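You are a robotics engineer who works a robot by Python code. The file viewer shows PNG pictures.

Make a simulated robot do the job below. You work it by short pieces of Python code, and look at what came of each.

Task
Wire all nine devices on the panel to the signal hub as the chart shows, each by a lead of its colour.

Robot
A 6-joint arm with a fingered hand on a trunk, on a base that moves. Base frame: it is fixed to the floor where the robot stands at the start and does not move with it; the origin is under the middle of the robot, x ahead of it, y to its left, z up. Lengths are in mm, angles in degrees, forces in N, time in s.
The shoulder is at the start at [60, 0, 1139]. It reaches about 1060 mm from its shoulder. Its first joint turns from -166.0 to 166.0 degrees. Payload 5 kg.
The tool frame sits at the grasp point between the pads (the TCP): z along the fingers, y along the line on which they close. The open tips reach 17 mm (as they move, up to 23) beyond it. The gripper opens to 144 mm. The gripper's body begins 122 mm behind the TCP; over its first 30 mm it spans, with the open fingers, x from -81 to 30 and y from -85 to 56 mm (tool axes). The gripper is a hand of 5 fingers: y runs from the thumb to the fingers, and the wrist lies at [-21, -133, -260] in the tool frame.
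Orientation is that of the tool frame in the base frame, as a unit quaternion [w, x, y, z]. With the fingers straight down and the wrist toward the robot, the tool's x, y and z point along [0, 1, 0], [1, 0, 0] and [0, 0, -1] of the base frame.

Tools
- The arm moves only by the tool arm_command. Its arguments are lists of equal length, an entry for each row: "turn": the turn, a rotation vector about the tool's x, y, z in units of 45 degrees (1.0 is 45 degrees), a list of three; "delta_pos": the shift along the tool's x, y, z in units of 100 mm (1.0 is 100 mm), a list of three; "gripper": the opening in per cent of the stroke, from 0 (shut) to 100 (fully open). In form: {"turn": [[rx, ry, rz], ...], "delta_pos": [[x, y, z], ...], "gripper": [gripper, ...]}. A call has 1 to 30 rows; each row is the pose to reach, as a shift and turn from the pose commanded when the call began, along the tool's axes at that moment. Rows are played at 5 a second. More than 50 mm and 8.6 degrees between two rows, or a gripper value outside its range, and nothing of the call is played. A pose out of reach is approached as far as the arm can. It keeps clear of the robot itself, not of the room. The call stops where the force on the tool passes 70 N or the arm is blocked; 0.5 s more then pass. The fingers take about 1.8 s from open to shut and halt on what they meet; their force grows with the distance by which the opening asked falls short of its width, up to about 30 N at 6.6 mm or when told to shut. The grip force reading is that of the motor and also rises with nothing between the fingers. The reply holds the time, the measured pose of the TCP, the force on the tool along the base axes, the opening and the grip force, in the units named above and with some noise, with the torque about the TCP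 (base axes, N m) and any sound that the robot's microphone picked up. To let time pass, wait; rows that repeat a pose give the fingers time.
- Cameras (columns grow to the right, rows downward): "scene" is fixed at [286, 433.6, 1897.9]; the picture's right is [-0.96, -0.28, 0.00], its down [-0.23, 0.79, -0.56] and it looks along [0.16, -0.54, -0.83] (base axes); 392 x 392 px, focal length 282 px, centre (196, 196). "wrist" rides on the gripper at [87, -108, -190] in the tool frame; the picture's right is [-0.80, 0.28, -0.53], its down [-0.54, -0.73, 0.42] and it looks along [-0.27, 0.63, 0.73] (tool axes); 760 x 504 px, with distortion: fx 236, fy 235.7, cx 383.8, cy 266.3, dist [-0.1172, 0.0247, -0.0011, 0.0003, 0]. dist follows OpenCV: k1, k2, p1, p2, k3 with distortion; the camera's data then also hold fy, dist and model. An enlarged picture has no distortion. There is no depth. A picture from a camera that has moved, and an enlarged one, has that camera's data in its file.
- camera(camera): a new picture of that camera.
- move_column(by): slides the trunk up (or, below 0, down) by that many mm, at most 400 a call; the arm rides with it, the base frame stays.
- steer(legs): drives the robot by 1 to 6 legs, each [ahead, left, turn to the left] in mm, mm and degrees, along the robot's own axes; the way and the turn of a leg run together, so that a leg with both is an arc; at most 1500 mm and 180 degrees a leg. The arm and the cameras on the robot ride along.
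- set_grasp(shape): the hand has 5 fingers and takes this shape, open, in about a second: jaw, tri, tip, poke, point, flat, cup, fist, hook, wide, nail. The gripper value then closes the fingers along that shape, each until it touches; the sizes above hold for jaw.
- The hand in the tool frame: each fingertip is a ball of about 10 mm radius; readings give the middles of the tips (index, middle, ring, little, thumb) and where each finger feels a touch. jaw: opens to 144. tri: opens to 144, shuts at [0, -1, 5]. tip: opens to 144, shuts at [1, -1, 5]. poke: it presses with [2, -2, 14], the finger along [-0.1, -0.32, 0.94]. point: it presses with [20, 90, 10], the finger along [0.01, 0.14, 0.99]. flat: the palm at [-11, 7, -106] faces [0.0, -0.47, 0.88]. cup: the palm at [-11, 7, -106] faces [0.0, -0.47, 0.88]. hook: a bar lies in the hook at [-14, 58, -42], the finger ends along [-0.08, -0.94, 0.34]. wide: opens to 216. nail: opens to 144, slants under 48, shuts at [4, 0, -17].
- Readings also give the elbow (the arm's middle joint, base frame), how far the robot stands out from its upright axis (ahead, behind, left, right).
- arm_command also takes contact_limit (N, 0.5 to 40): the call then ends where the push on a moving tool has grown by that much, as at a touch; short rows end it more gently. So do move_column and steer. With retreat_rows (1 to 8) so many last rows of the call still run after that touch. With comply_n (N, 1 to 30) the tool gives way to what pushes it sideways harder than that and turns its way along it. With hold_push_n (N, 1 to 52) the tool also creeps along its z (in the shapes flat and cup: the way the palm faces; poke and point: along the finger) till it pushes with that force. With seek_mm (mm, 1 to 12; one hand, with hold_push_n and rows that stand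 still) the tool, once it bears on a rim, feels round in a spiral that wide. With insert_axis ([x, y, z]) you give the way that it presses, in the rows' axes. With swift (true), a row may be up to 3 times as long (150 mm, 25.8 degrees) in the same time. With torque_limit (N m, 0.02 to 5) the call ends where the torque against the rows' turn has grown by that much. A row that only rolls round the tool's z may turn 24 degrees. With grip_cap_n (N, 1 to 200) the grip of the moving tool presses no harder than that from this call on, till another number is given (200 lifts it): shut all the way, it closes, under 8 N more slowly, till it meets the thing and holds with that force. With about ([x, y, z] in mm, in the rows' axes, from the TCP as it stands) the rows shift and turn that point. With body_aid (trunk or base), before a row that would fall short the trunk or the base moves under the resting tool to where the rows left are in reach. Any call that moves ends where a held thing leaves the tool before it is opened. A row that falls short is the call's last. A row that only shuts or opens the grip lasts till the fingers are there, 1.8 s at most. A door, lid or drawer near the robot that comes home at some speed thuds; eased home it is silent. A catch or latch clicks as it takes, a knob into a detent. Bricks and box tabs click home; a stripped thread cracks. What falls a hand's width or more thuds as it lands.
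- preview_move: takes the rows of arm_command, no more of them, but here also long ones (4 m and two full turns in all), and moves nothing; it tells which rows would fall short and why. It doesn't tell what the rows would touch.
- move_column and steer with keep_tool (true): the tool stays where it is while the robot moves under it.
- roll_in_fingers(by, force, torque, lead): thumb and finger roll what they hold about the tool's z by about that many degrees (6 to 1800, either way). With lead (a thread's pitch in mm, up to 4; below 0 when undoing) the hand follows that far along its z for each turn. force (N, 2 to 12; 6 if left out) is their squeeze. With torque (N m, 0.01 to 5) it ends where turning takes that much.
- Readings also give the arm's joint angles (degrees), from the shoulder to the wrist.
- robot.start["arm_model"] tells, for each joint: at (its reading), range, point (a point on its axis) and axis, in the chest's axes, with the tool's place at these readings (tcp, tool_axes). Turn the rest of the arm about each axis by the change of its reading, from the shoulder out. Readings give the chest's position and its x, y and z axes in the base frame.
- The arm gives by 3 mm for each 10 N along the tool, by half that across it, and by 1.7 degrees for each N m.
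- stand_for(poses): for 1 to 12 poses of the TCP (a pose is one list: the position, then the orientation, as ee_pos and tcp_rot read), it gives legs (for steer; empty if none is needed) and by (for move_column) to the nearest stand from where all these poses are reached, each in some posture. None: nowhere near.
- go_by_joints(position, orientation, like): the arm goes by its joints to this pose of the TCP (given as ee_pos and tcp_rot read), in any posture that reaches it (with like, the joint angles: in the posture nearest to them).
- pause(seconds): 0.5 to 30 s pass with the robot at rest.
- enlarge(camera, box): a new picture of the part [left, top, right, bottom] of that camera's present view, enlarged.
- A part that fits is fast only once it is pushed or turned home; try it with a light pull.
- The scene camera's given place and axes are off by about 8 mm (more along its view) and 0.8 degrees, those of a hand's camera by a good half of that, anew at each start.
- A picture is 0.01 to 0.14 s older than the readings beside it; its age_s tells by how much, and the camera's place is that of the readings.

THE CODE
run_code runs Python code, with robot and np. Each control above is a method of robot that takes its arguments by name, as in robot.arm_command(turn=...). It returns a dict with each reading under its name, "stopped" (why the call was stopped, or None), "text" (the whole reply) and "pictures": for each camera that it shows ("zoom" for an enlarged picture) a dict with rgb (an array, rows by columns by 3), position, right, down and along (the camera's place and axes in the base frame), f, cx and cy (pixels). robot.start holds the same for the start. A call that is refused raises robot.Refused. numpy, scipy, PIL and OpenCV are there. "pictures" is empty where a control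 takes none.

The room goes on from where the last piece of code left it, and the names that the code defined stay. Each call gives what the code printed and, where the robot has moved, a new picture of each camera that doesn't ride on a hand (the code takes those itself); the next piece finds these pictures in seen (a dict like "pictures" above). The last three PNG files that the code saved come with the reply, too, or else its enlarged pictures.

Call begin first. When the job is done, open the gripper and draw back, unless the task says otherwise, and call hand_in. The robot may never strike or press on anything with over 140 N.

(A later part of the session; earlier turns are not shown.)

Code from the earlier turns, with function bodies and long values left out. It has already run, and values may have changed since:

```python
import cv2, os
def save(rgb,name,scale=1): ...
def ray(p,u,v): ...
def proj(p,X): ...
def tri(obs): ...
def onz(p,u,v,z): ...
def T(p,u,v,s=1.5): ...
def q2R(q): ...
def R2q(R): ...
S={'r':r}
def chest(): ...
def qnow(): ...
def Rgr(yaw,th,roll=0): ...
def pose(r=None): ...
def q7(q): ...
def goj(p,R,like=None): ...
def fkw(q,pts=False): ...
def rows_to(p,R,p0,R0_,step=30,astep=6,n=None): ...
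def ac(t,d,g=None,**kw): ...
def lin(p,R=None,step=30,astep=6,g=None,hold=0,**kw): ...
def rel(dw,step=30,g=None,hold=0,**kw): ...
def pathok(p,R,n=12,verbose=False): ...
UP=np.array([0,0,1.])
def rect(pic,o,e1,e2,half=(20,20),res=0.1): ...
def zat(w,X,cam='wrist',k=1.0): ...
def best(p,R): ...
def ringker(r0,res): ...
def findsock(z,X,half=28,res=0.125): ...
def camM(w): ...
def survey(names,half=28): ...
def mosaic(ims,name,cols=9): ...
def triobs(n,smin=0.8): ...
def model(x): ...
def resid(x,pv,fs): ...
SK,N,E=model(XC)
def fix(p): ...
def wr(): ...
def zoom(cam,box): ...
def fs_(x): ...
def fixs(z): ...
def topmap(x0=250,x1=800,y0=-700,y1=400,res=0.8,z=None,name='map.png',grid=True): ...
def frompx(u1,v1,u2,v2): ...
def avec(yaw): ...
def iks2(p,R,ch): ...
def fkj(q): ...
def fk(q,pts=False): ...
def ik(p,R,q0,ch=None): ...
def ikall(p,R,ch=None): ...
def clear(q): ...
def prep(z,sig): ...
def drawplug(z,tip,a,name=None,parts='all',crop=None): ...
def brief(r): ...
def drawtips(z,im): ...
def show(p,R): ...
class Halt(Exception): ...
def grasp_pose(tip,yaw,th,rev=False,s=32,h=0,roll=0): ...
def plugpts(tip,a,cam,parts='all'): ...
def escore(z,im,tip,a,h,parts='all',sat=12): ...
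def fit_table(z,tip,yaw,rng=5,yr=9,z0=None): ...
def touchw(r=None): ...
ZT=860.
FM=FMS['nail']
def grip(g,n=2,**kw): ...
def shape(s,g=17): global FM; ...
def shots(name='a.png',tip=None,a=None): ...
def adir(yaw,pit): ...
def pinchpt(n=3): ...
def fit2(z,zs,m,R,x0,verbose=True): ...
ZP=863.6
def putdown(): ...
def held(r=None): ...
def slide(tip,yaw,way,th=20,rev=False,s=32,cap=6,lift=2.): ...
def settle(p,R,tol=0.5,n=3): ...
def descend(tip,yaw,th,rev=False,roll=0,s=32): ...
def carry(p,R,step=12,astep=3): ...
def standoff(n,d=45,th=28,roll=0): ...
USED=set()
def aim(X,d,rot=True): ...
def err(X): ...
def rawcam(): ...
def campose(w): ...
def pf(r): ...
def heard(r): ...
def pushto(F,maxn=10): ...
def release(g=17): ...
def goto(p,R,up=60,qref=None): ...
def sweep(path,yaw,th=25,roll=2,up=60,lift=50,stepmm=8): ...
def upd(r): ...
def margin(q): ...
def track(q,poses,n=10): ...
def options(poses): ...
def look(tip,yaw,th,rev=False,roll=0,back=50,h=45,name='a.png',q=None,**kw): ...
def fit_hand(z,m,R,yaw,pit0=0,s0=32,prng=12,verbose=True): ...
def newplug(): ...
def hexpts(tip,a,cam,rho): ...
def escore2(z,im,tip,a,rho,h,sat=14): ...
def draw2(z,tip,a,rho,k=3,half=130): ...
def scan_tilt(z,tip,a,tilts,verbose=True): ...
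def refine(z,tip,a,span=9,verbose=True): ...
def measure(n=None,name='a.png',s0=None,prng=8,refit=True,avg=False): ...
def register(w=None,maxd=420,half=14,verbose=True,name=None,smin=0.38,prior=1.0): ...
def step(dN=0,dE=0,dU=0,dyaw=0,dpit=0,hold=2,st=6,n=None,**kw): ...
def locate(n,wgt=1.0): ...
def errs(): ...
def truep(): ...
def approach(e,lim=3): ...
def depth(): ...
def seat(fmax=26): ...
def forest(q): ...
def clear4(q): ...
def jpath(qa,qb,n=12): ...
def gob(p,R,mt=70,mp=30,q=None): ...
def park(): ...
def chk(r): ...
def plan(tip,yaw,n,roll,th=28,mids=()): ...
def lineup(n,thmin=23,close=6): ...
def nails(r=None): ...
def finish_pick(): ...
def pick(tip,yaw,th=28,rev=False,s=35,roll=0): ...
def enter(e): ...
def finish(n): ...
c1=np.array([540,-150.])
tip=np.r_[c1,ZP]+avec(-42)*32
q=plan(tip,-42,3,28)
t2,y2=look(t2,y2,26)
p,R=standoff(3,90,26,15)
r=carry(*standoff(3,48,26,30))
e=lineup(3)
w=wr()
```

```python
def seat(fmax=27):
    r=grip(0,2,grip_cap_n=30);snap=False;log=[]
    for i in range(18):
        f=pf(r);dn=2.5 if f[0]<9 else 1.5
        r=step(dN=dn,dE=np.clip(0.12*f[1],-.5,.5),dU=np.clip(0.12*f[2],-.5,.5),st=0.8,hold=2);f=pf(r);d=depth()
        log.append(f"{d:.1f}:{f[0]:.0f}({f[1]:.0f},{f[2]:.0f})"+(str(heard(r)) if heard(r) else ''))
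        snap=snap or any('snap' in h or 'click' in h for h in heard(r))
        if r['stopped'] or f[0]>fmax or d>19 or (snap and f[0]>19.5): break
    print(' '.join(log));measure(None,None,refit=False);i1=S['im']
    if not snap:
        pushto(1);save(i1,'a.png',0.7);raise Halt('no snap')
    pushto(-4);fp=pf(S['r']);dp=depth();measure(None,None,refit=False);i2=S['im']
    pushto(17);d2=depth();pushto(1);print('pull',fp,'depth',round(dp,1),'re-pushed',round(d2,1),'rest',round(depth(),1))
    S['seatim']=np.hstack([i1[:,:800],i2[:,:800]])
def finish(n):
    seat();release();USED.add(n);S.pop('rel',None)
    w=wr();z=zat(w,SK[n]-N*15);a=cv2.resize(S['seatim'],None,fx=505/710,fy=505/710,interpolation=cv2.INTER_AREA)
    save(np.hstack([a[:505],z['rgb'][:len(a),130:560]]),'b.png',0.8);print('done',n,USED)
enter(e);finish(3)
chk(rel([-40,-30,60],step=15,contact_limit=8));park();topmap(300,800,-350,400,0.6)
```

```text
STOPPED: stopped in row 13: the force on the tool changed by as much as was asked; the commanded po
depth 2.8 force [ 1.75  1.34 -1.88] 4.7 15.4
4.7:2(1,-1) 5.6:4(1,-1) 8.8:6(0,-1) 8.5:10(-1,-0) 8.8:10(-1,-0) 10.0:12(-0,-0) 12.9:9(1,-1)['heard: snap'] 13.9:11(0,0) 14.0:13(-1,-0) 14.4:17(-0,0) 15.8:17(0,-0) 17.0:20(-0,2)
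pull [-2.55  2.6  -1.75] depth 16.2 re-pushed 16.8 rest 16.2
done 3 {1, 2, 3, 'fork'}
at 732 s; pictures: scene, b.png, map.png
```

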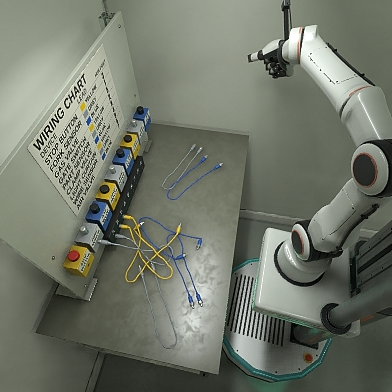

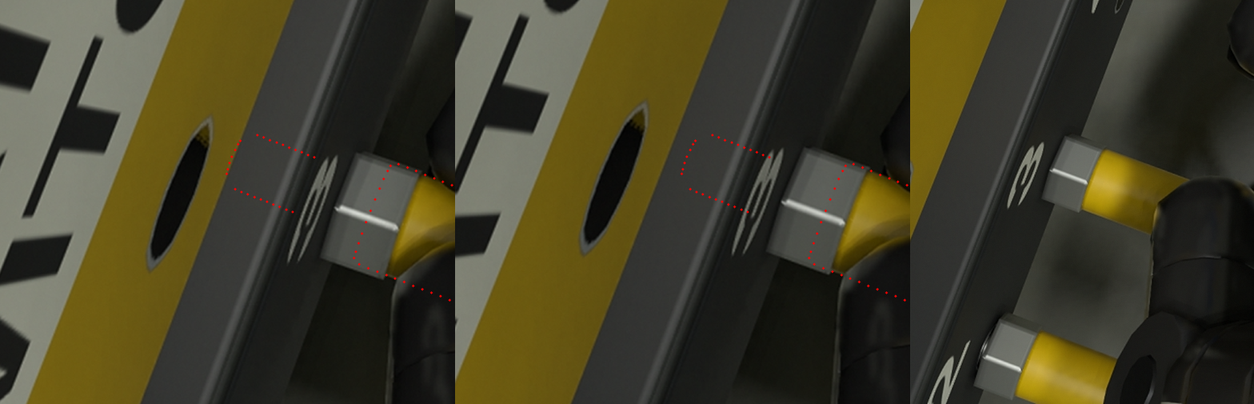

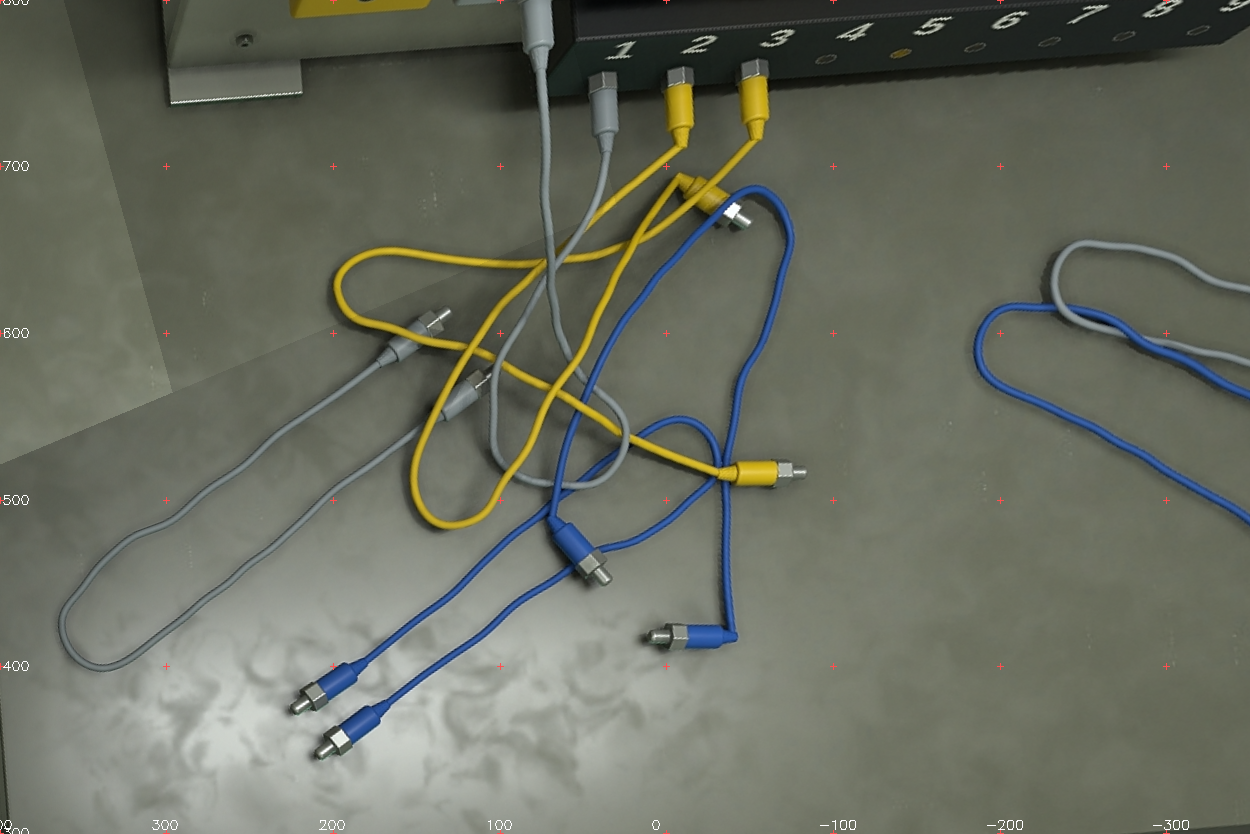

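```python
def cable_look(c,yaw,th=20,q=None,back=45,h=45,name='a.png'):
    c=np.r_[c[:2],ZP-4];p,R=grasp_pose(c,yaw,th,s=0);pl=p+UP*h-avec(yaw)*back
    p0,R0_=pose()
    if np.linalg.norm(pl-p0)<100 and pathok(pl,R)[1]<6: chk(lin(pl,R,hold=2))
    else:
        if (p0+R0_@FM)[2]<975: chk(rel([0,0,980-(p0+R0_@FM)[2]],contact_limit=8))
        qs=[q] if q is not None else sorted(ikall(p,R),key=lambda s:np.abs(s-qnow()).max()+0.2*np.abs(s-qnow()).sum()+15*max(0,20-margin(s)))
        for qg in qs:
            q2,e2=ik(pl+UP*70,R,ik(pl,R,qg)[0])
            if e2<0.5 and gob(pl+UP*70,R,q=q2): break
        else: raise Halt('no way')
        chk(S['r']);chk(lin(pl,R,hold=2))
    return cable_find(c,yaw,name)
def cable_find(c,yaw,name='a.png',col=None):
    w=wr();z=zat(w,c,k=1.6);a=avec(yaw);b=avec(yaw+90)
    im=rect(z,c,a,-b,(30,25),0.2).astype(np.float32);im=cv2.GaussianBlur(im,(0,0),1.2);best_=None
    ss=np.arange(-12,12.1,1.5)
    for dy in np.arange(-30,30.1,2):
        for o in np.arange(-9,9.1,.4):
            def smp(k): return cv2.remap(im,((ss+30)/0.2).astype(np.float32)[None],((25-(o+ss*np.tan(np.radians(dy))+k/np.cos(np.radians(dy))))/0.2).astype(np.float32)[None],cv2.INTER_LINEAR)[0]
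            l1,l2,r1,r2=smp(1.5),smp(3.1),smp(-1.5),smp(-3.1)
            s_=np.minimum(np.linalg.norm(l1-l2,axis=1),np.linalg.norm(r1-r2,axis=1)).mean()-0.3*abs(o)
            if best_ is None or s_>best_[0]: best_=(s_,o,dy)
    c2=c+b*best_[1];y2=yaw+best_[2];v=z['rgb'].copy()
    for s_ in range(-20,21,10):
        u=proj(z,c2+avec(y2)*s_);cv2.circle(v,(int(u[0]),int(u[1])),2 if s_ else 5,(255,0,0),-1)
    save(v,name);print('cable',c2,y2,round(best_[0],1));return c2,y2
def cable_grab(c,yaw,th=20,cap=20):
    grip(13);r=descend(c,yaw,th,s=2)
    for i in range(6):
        p,R=pose();h=(p+R@FM)[2]-ZT;r=S['r'];f=(r.get('mean force') or r['contact_force'])[2]
        if i and (h<11.2 or (nails() and h<13.2) or f>8): break
        r=rel([0,0,-1.3 if h>13 else -0.7],step=1.5,hold=2)
    r=grip(0,6,grip_cap_n=10,hold_push_n=3);r=grip(0,3,grip_cap_n=cap)
    r=rel([0,0,8],step=3,hold=1);brief(r)
c,y=cable_look(S['m2w'](757,362),-24)
```

```text
cable [583.37 -52.92 859.6 ] -30.0 90.5
at 739 s; pictures: scene, a.png
```

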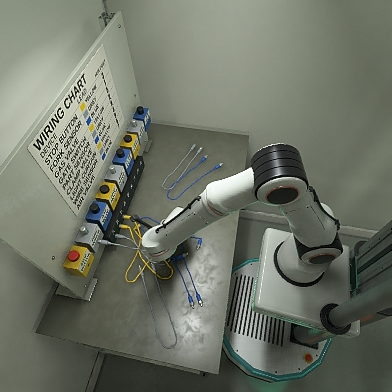

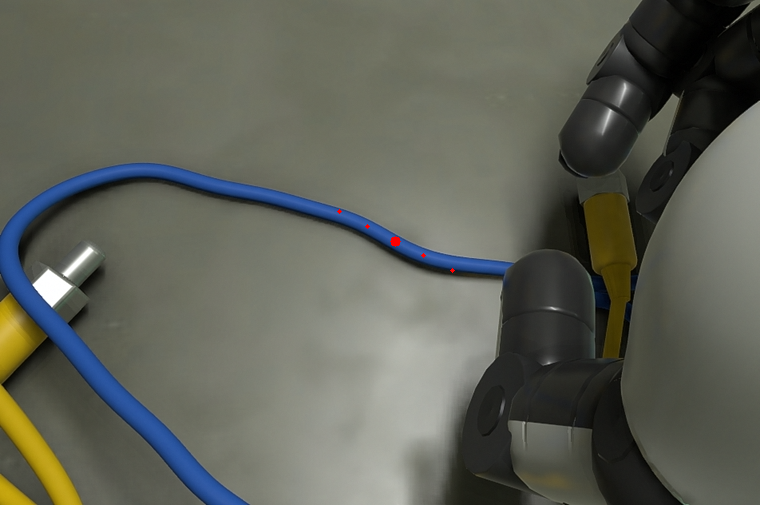

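```python
c,y=cable_find(c+avec(-27)*16,-20)
cable_grab(c,y)
chk(rel([0,0,25],step=6));shots('a.png')
p,R=pose()
r=carry(p+np.array([0,-110,0]),R,step=10);print(r['contact_force'])
r=carry(p+np.array([0,-225,0]),R,step=10);print(r['contact_force']);shots('b.png')
```

```text
cable [597.56 -60.37 859.6 ] -24.0 72.6
STOPPED: stopped in row 13: the force on the tool changed by as much as was asked; the commanded po
tips above table 10.7 xy err [-0.09  0.8 ] touch [[-2.3, 12.2, -6.5], None, None, None, [-2.4, -12.2, -7.2]] [[589.3, -69.3, 859.0], [598.8, -46.8, 859.5]] [0.1, -0.4, 2.8]
{'ee_pos': [597.5, -60.5, 860.6], 'contact_force': [0.4, -0.1, -0.2], 'mean force': None, 'gripper_width': 0.2, 'gripper_force': 9.1, 'touch': None} tips [6.0, 5.8, -15.3] [3.4, -11.6, -17.7] []
[-0.3, 0.2, 0.2]
[-0.2, 0.1, 0.7]
at 759 s; pictures: scene, a.png, b.png
```

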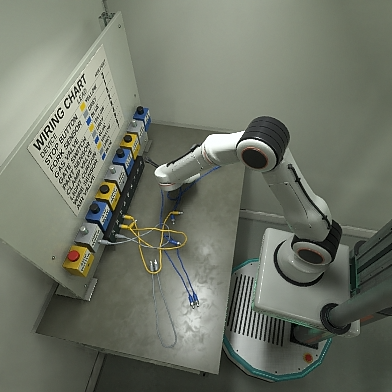

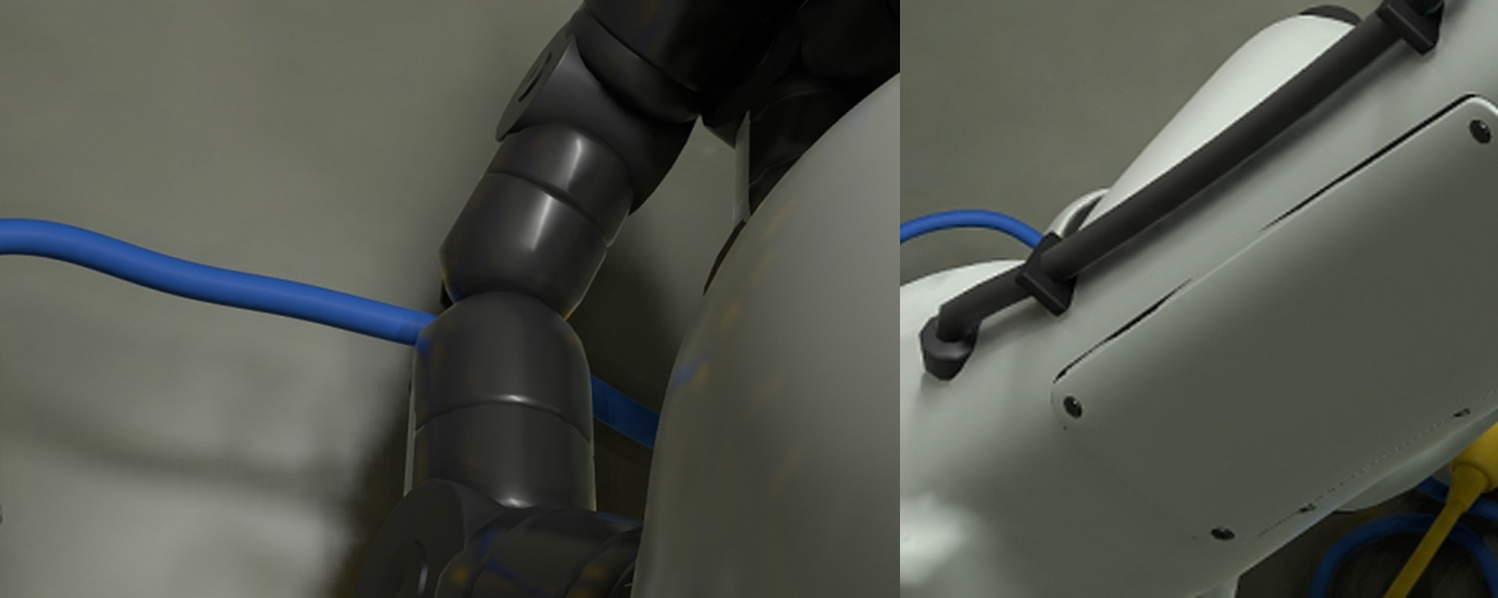

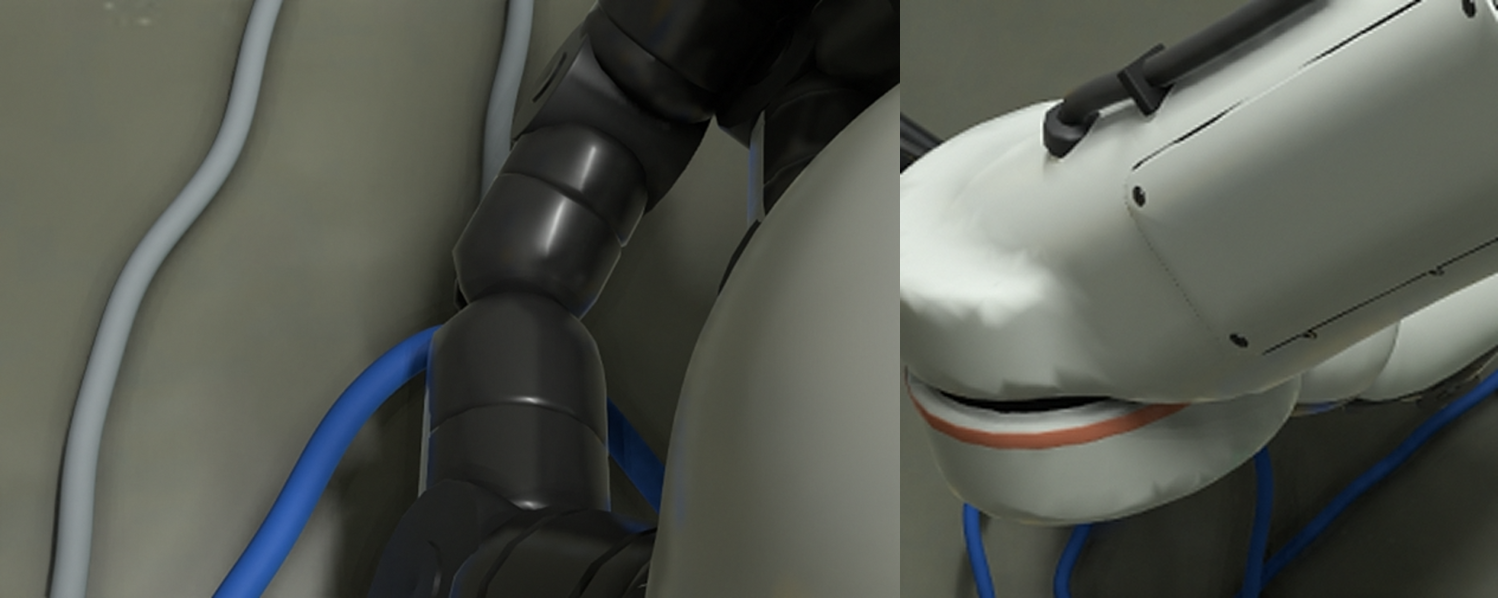

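```python
topmap(300,800,-450,300,0.6)
```

```text
at 759 s; pictures: map.png
```

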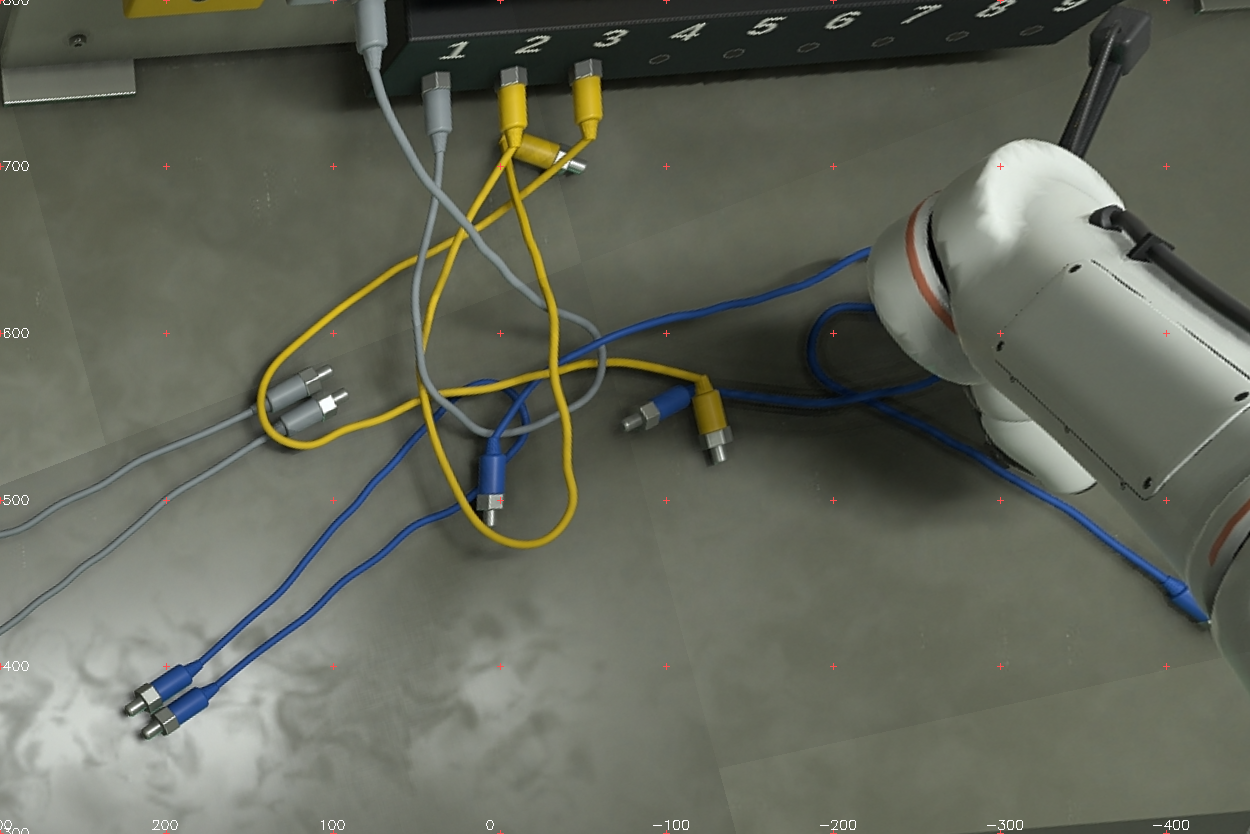

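```python
p,R=pose()
for d in ([20,-70,0],[45,-150,0]):
    r=carry(p+np.array(d),R,step=8);r=upd(robot.pause(seconds=0.6));print(r['mean force'],clear4(qnow()))
topmap(300,800,-450,300,0.6)
```

```text
[-0.26, 0.81, -0.05] (32, 57, 244, 194)
[-0.11, 1.45, -0.1] (32, 39, 160, 248)
at 766 s; pictures: scene, map.png
```

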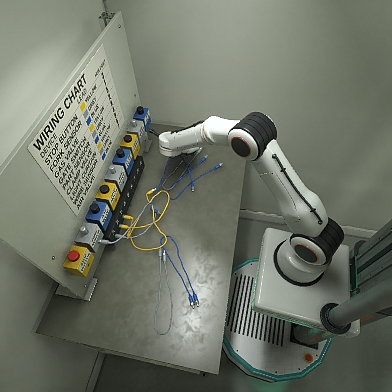

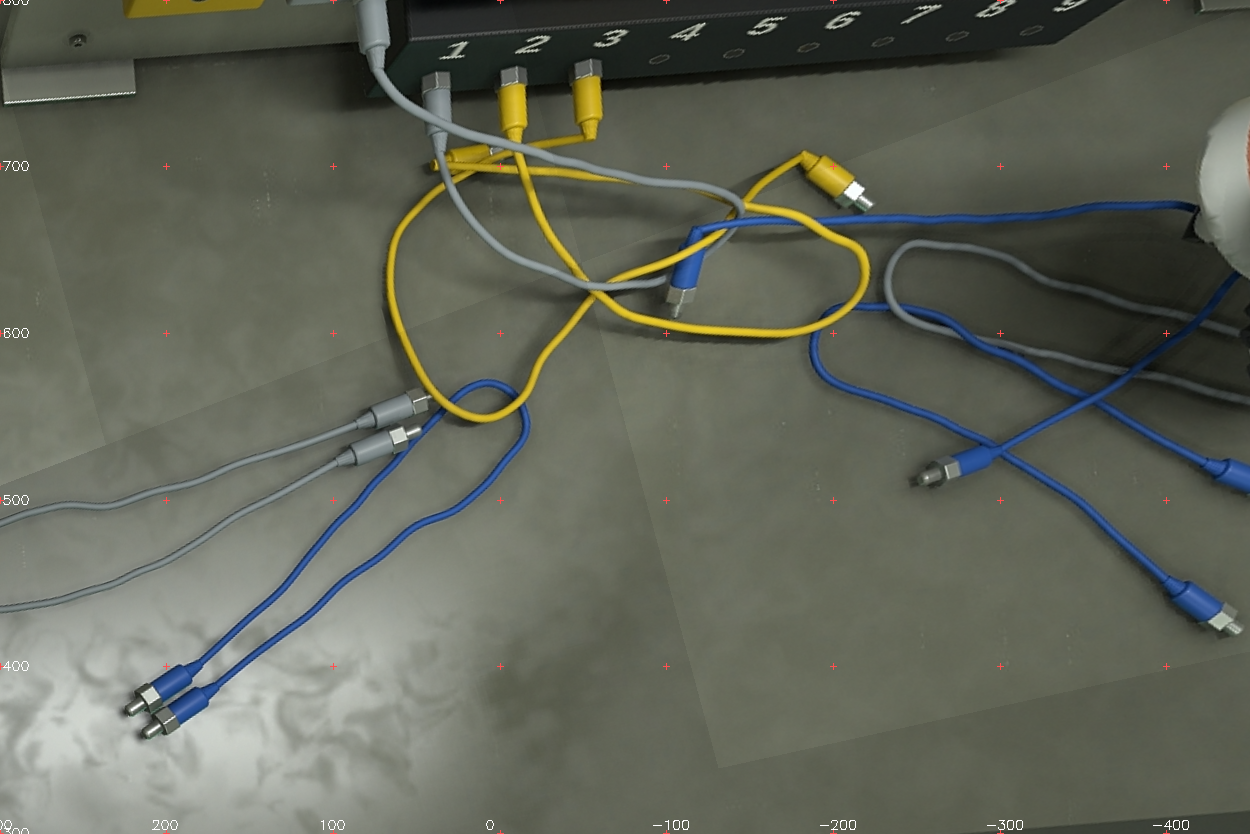

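```python
s0=fixs(robot.camera(camera='scene')['pictures']['scene'])
a=zat(s0,np.array([650,-130,870.]),'scene',0.7);b=zat(s0,np.array([670,-10,890.]),'scene',0.8)
save(np.hstack([a['rgb'],b['rgb']]),'a.png',2)
w=wr();save(w['rgb'],'b.png',1.5)
```

```text
at 766 s; pictures: a.png, b.png
```

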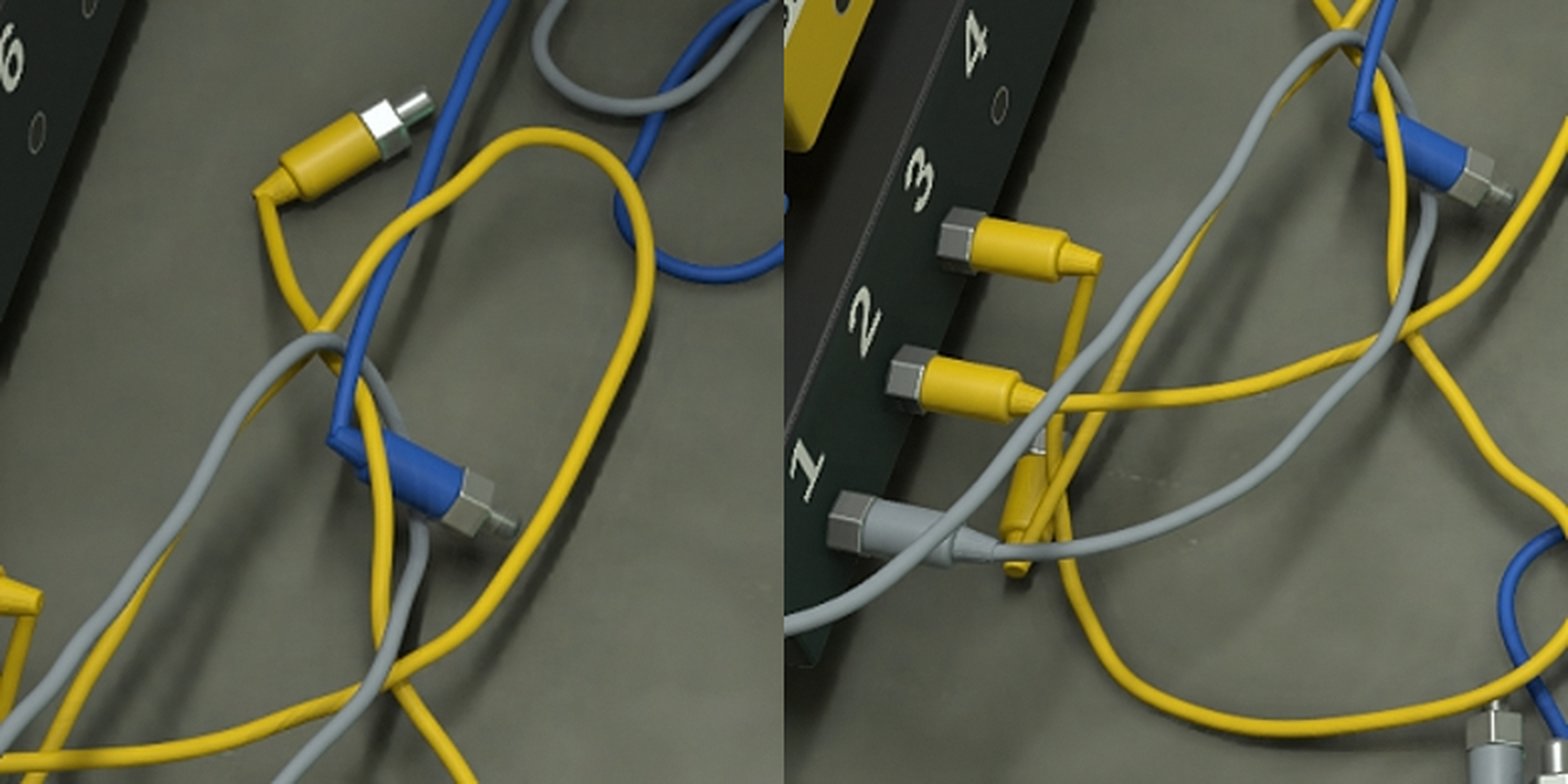

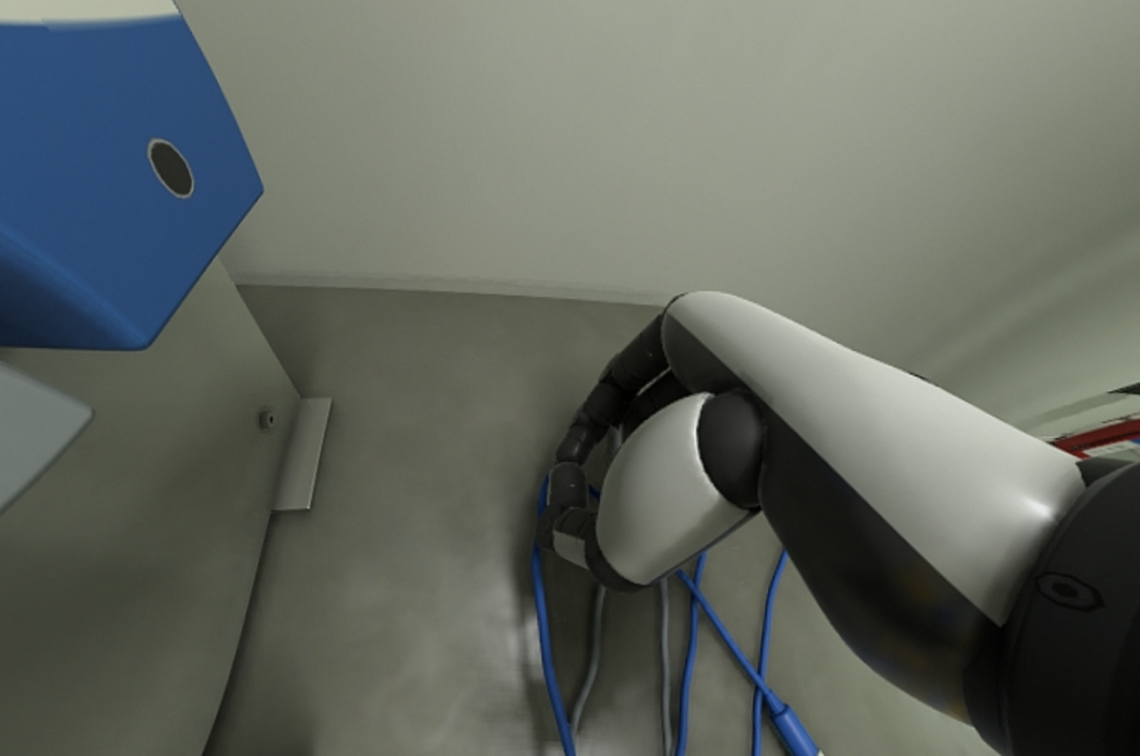

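```python
p,R=pose()
for d in ([-10,50,50],[-25,90,130],[-30,110,190]):
    r=carry(p+np.array(d),R,step=10);r=upd(robot.pause(seconds=0.6));print(r['mean force'],clear4(qnow()))
    if np.linalg.norm(r['mean force'])>3: break
s0=fixs(robot.camera(camera='scene')['pictures']['scene'])
a=zat(s0,np.array([630,-150,900.]),'scene',1.6)
save(a['rgb'],'a.png',2.2)
w=wr();save(w['rgb'],'b.png',1.5)
```

```text
[0.09, -0.07, 0.06] (81, 44, 210, 246)
[-0.26, 0.03, -0.11] (161, 100, 251, 274)
[-0.21, 0.19, -0.75] (221, 104, 273, 286)
at 775 s; pictures: scene, a.png, b.png
```

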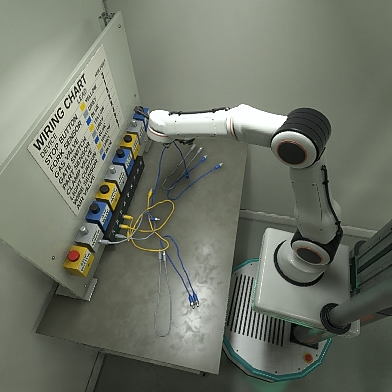

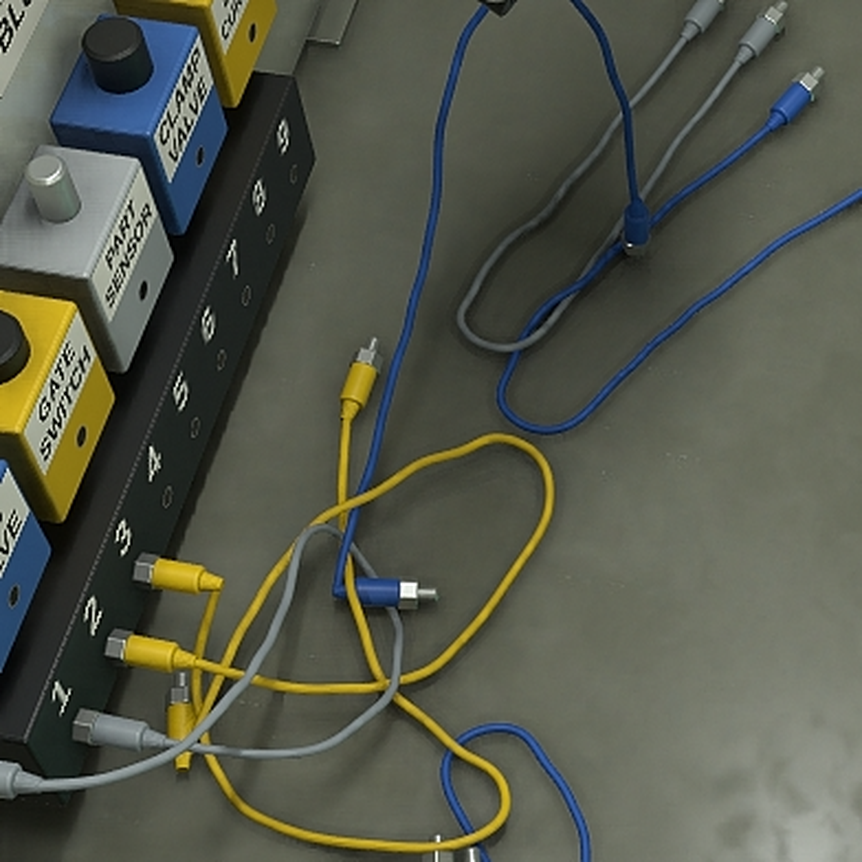

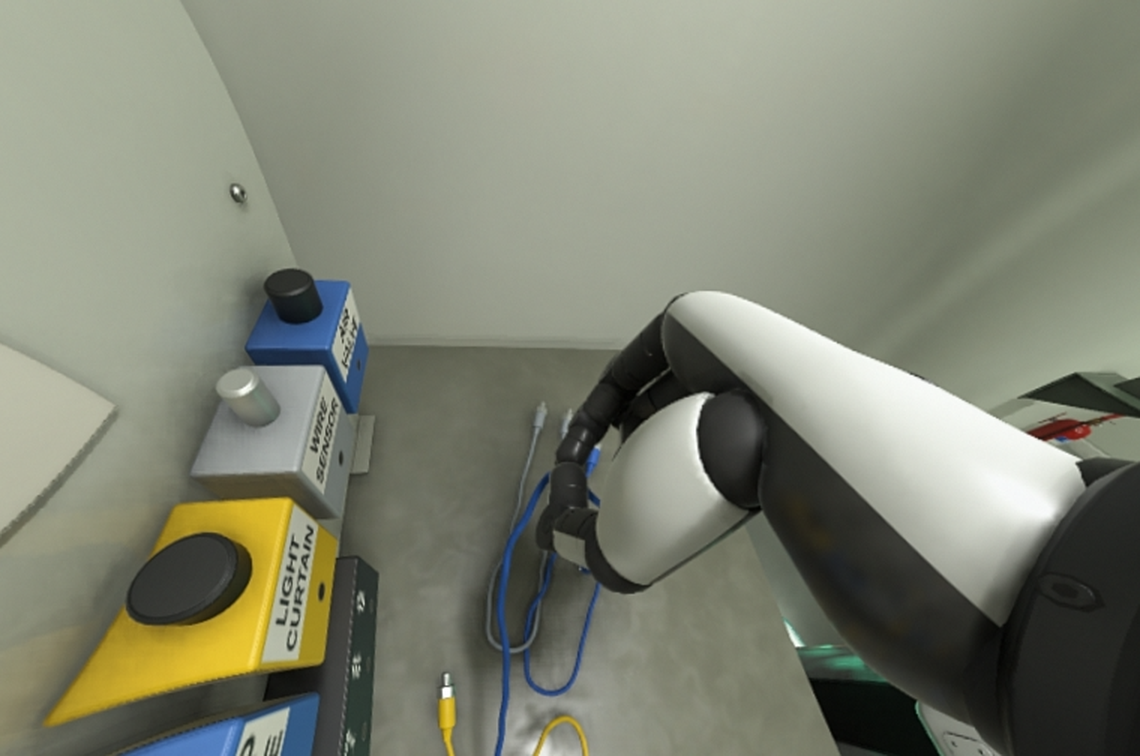

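```python
p,R=pose();print(p)
def sz(X,k=1.6):
    s0=fixs(robot.camera(camera='scene')['pictures']['scene']);return zat(s0,np.array(X,float),'scene',k)['rgb']
ims=[]
for d in ([5,60,55],[10,100,100],[10,110,140]):
    r=carry(p+np.array(d),R,step=8);r=upd(robot.pause(seconds=0.6));print(r['ee_pos'],r['mean force'],clear4(qnow()));ims.append(sz([630,-130,950],1.7))
    if np.linalg.norm(r['mean force'])>3: break
save(np.hstack(ims),'a.png',1.4)
w=wr();save(w['rgb'],'b.png',1.5)
```

```text
[ 614.2 -325.8 1074.1]
[618.7, -266.2, 1128.9] [-0.08, 0.23, -0.87] (276, 95, 332, 279)
[622.5, -225.5, 1175.3] [-0.04, 0.05, -0.87] (322, 86, 372, 293)
[625.1, -215.6, 1213.5] [-0.09, 0.24, -0.9] (360, 83, 382, 322)
at 787 s; pictures: scene, a.png, b.png
```

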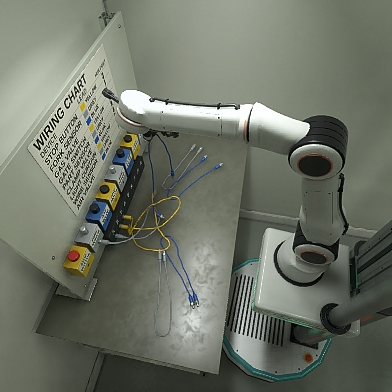

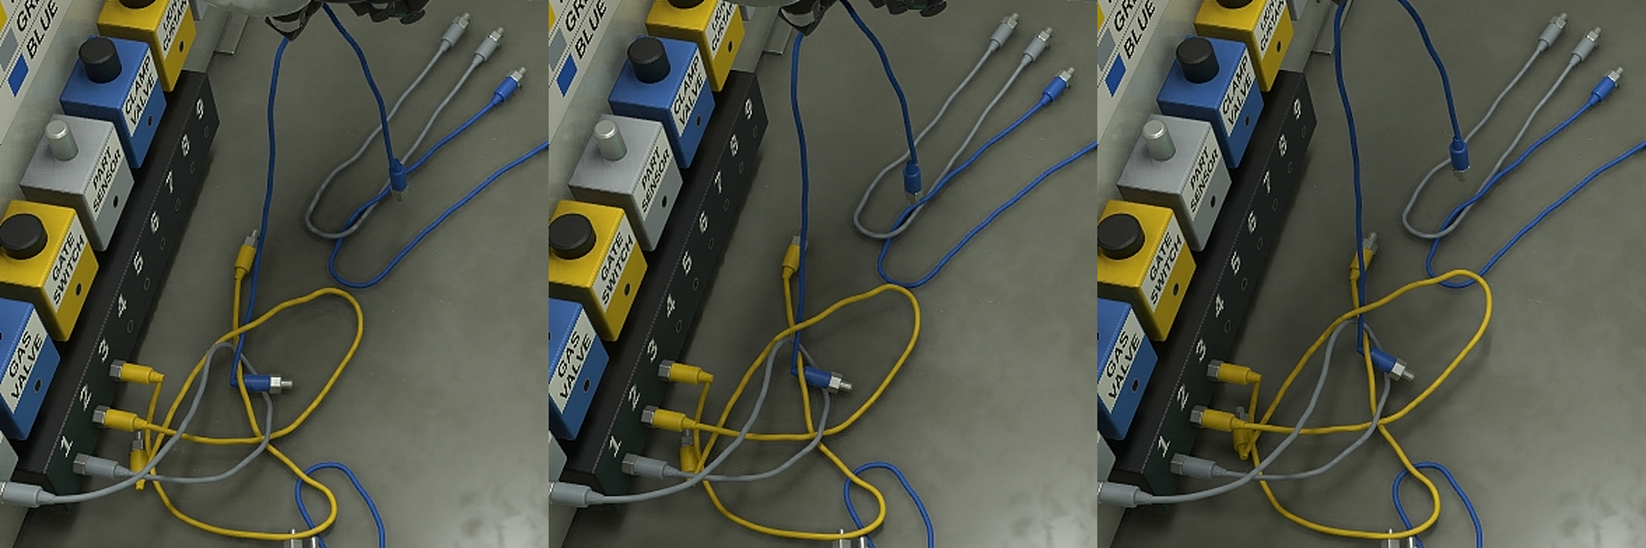

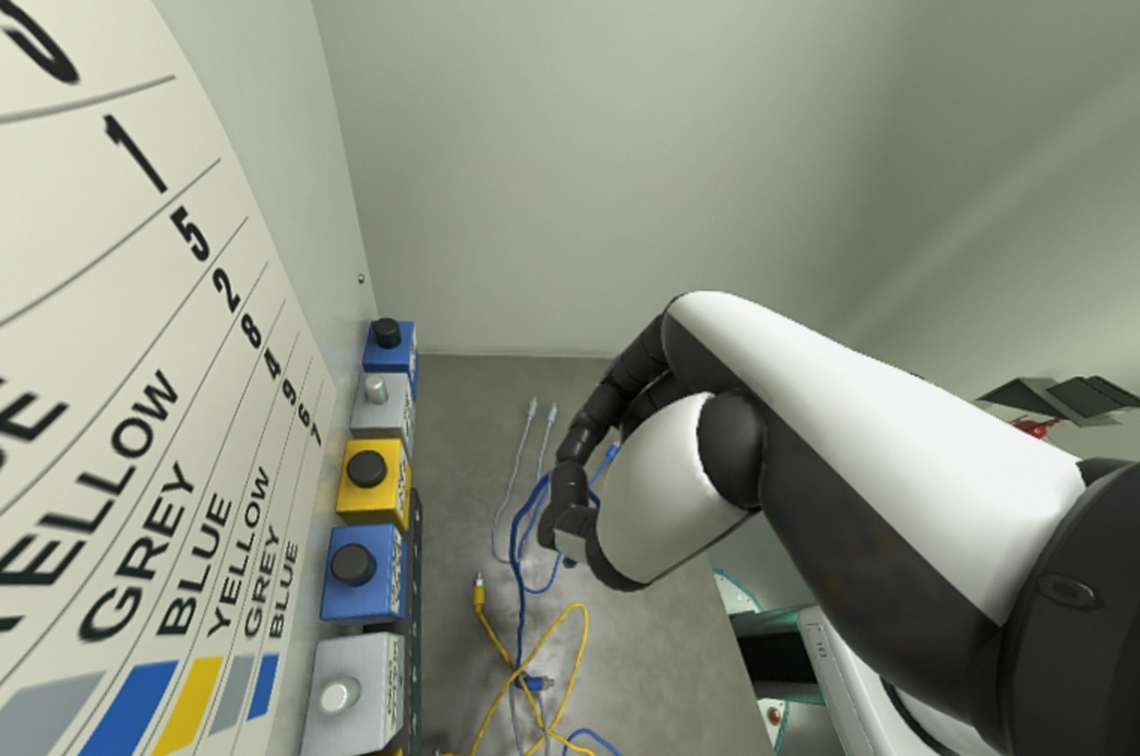

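```python
p,R=pose();ims=[]
for d in ([10,20,30],[15,40,60],[15,50,90]):
    r=carry(p+np.array(d),R,step=6);r=upd(robot.pause(seconds=0.8));print(r['ee_pos'],r['mean force'],clear4(qnow()));ims.append(sz([630,-130,990],1.8))
    if np.linalg.norm(r['mean force'])>3 or r['mean force'][2]>-0.6: break
save(np.hstack(ims),'a.png',1.4)
```

```text
[636.6, -194.7, 1241.9] [-0.24, 0.1, -0.62] (389, 72, 400, 340)
[638.6, -177.1, 1273.8] [0.06, 0.32, -0.8] (422, 67, 418, 347)
[641.0, -165.7, 1304.1] [0.21, 0.39, -1.03] (450, 64, 429, 360)
at 796 s; pictures: scene, a.png
```

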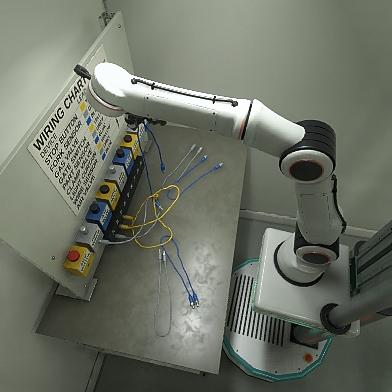

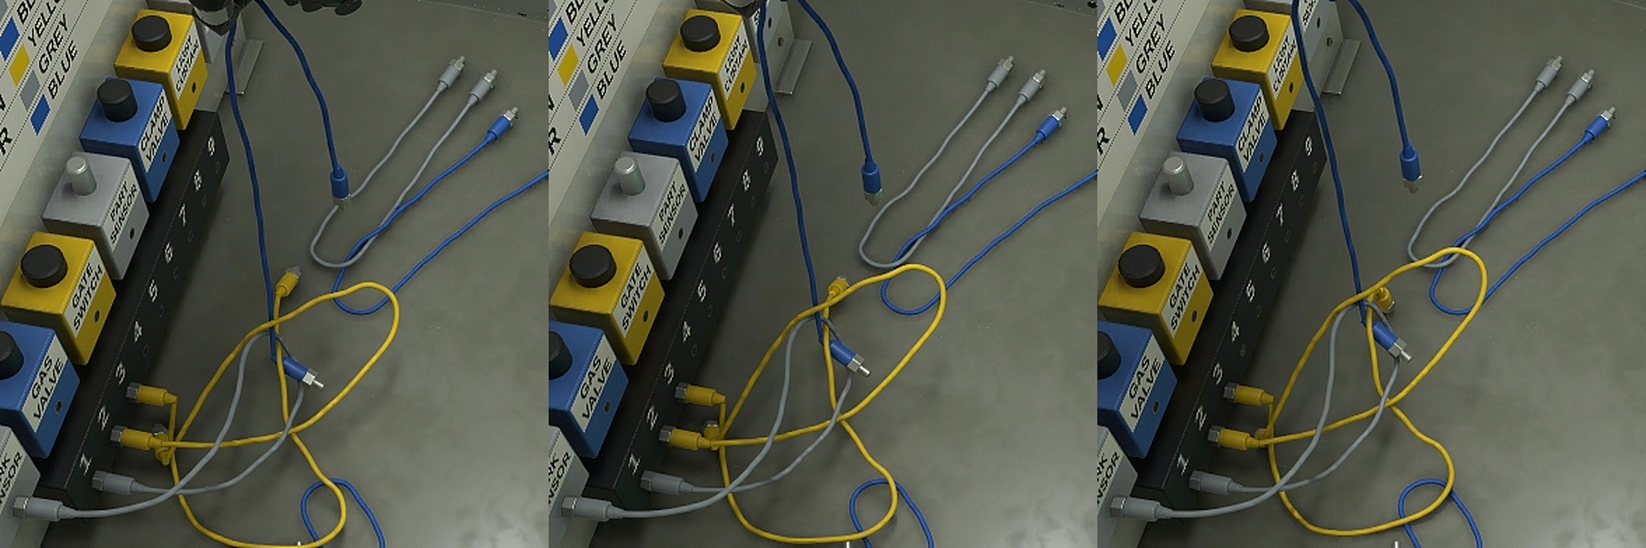

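```python
p,R=pose();ims=[]
def jiggle(amp=(10,0,12),n=3):
    R=pose()[1];d=list(R.T@np.array(amp,float)/100);m=list(-np.array(d))
    return ac([[0,0,0]]*(2*n+2),[d,m]*n+[[0,0,0]]*2)
for d in ([15,-35,0],[20,-70,0],[25,-105,0]):
    r=carry(p+np.array(d),R,step=8);chk(jiggle());r=upd(robot.pause(seconds=1));print(r['ee_pos'],r['mean force'],clear4(qnow()));ims.append(sz([630,-150,1000],1.9))
    if np.linalg.norm(r['mean force'])>3 or np.linalg.norm(r['mean force'])<0.55: break
save(np.hstack(ims),'a.png',1.4)
```

```text
[654.5, -199.0, 1305.1] [-0.01, -0.02, -0.74] (452, 54, 395, 384)
[660.7, -239.1, 1304.2] [-0.1, 0.05, -0.53] (449, 50, 355, 411)
at 807 s; pictures: scene, a.png
```

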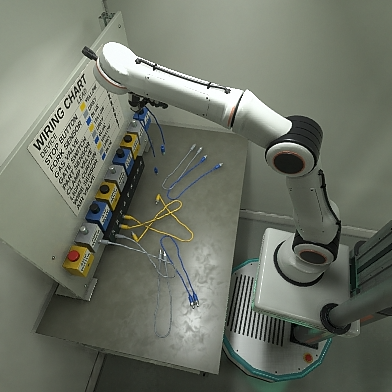

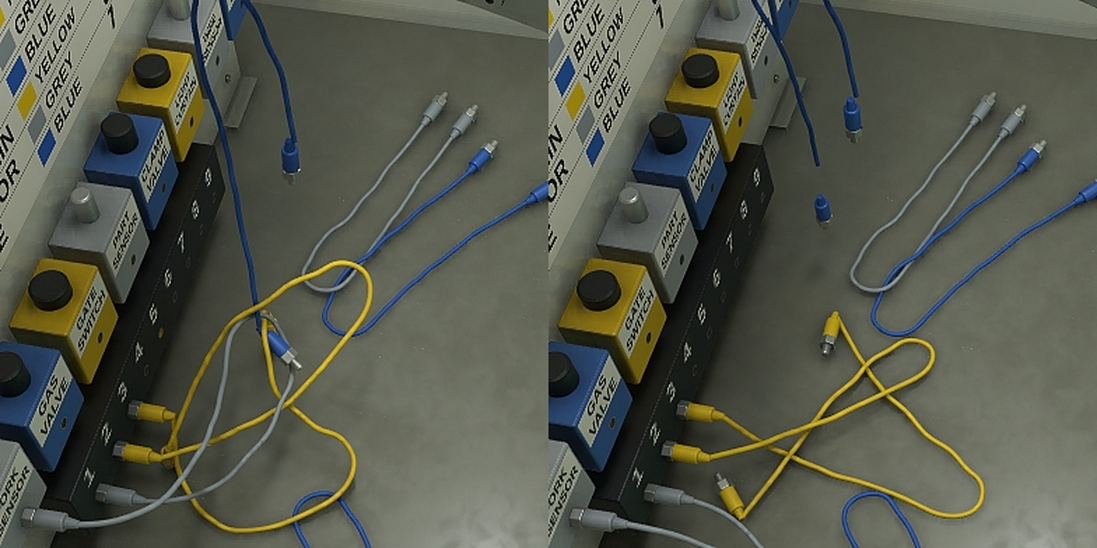

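```python
r=upd(robot.pause(seconds=5));print(r['mean force'],heard(r))
a=sz([650,-230,1030],1.0);b=sz([630,-50,900],2.0);save(np.hstack([a,b]),'a.png',2)
w=wr();save(w['rgb'],'b.png',1.5)
```

```text
[0.06, 0.06, -0.53] []
at 816 s; pictures: scene, a.png, b.png
```

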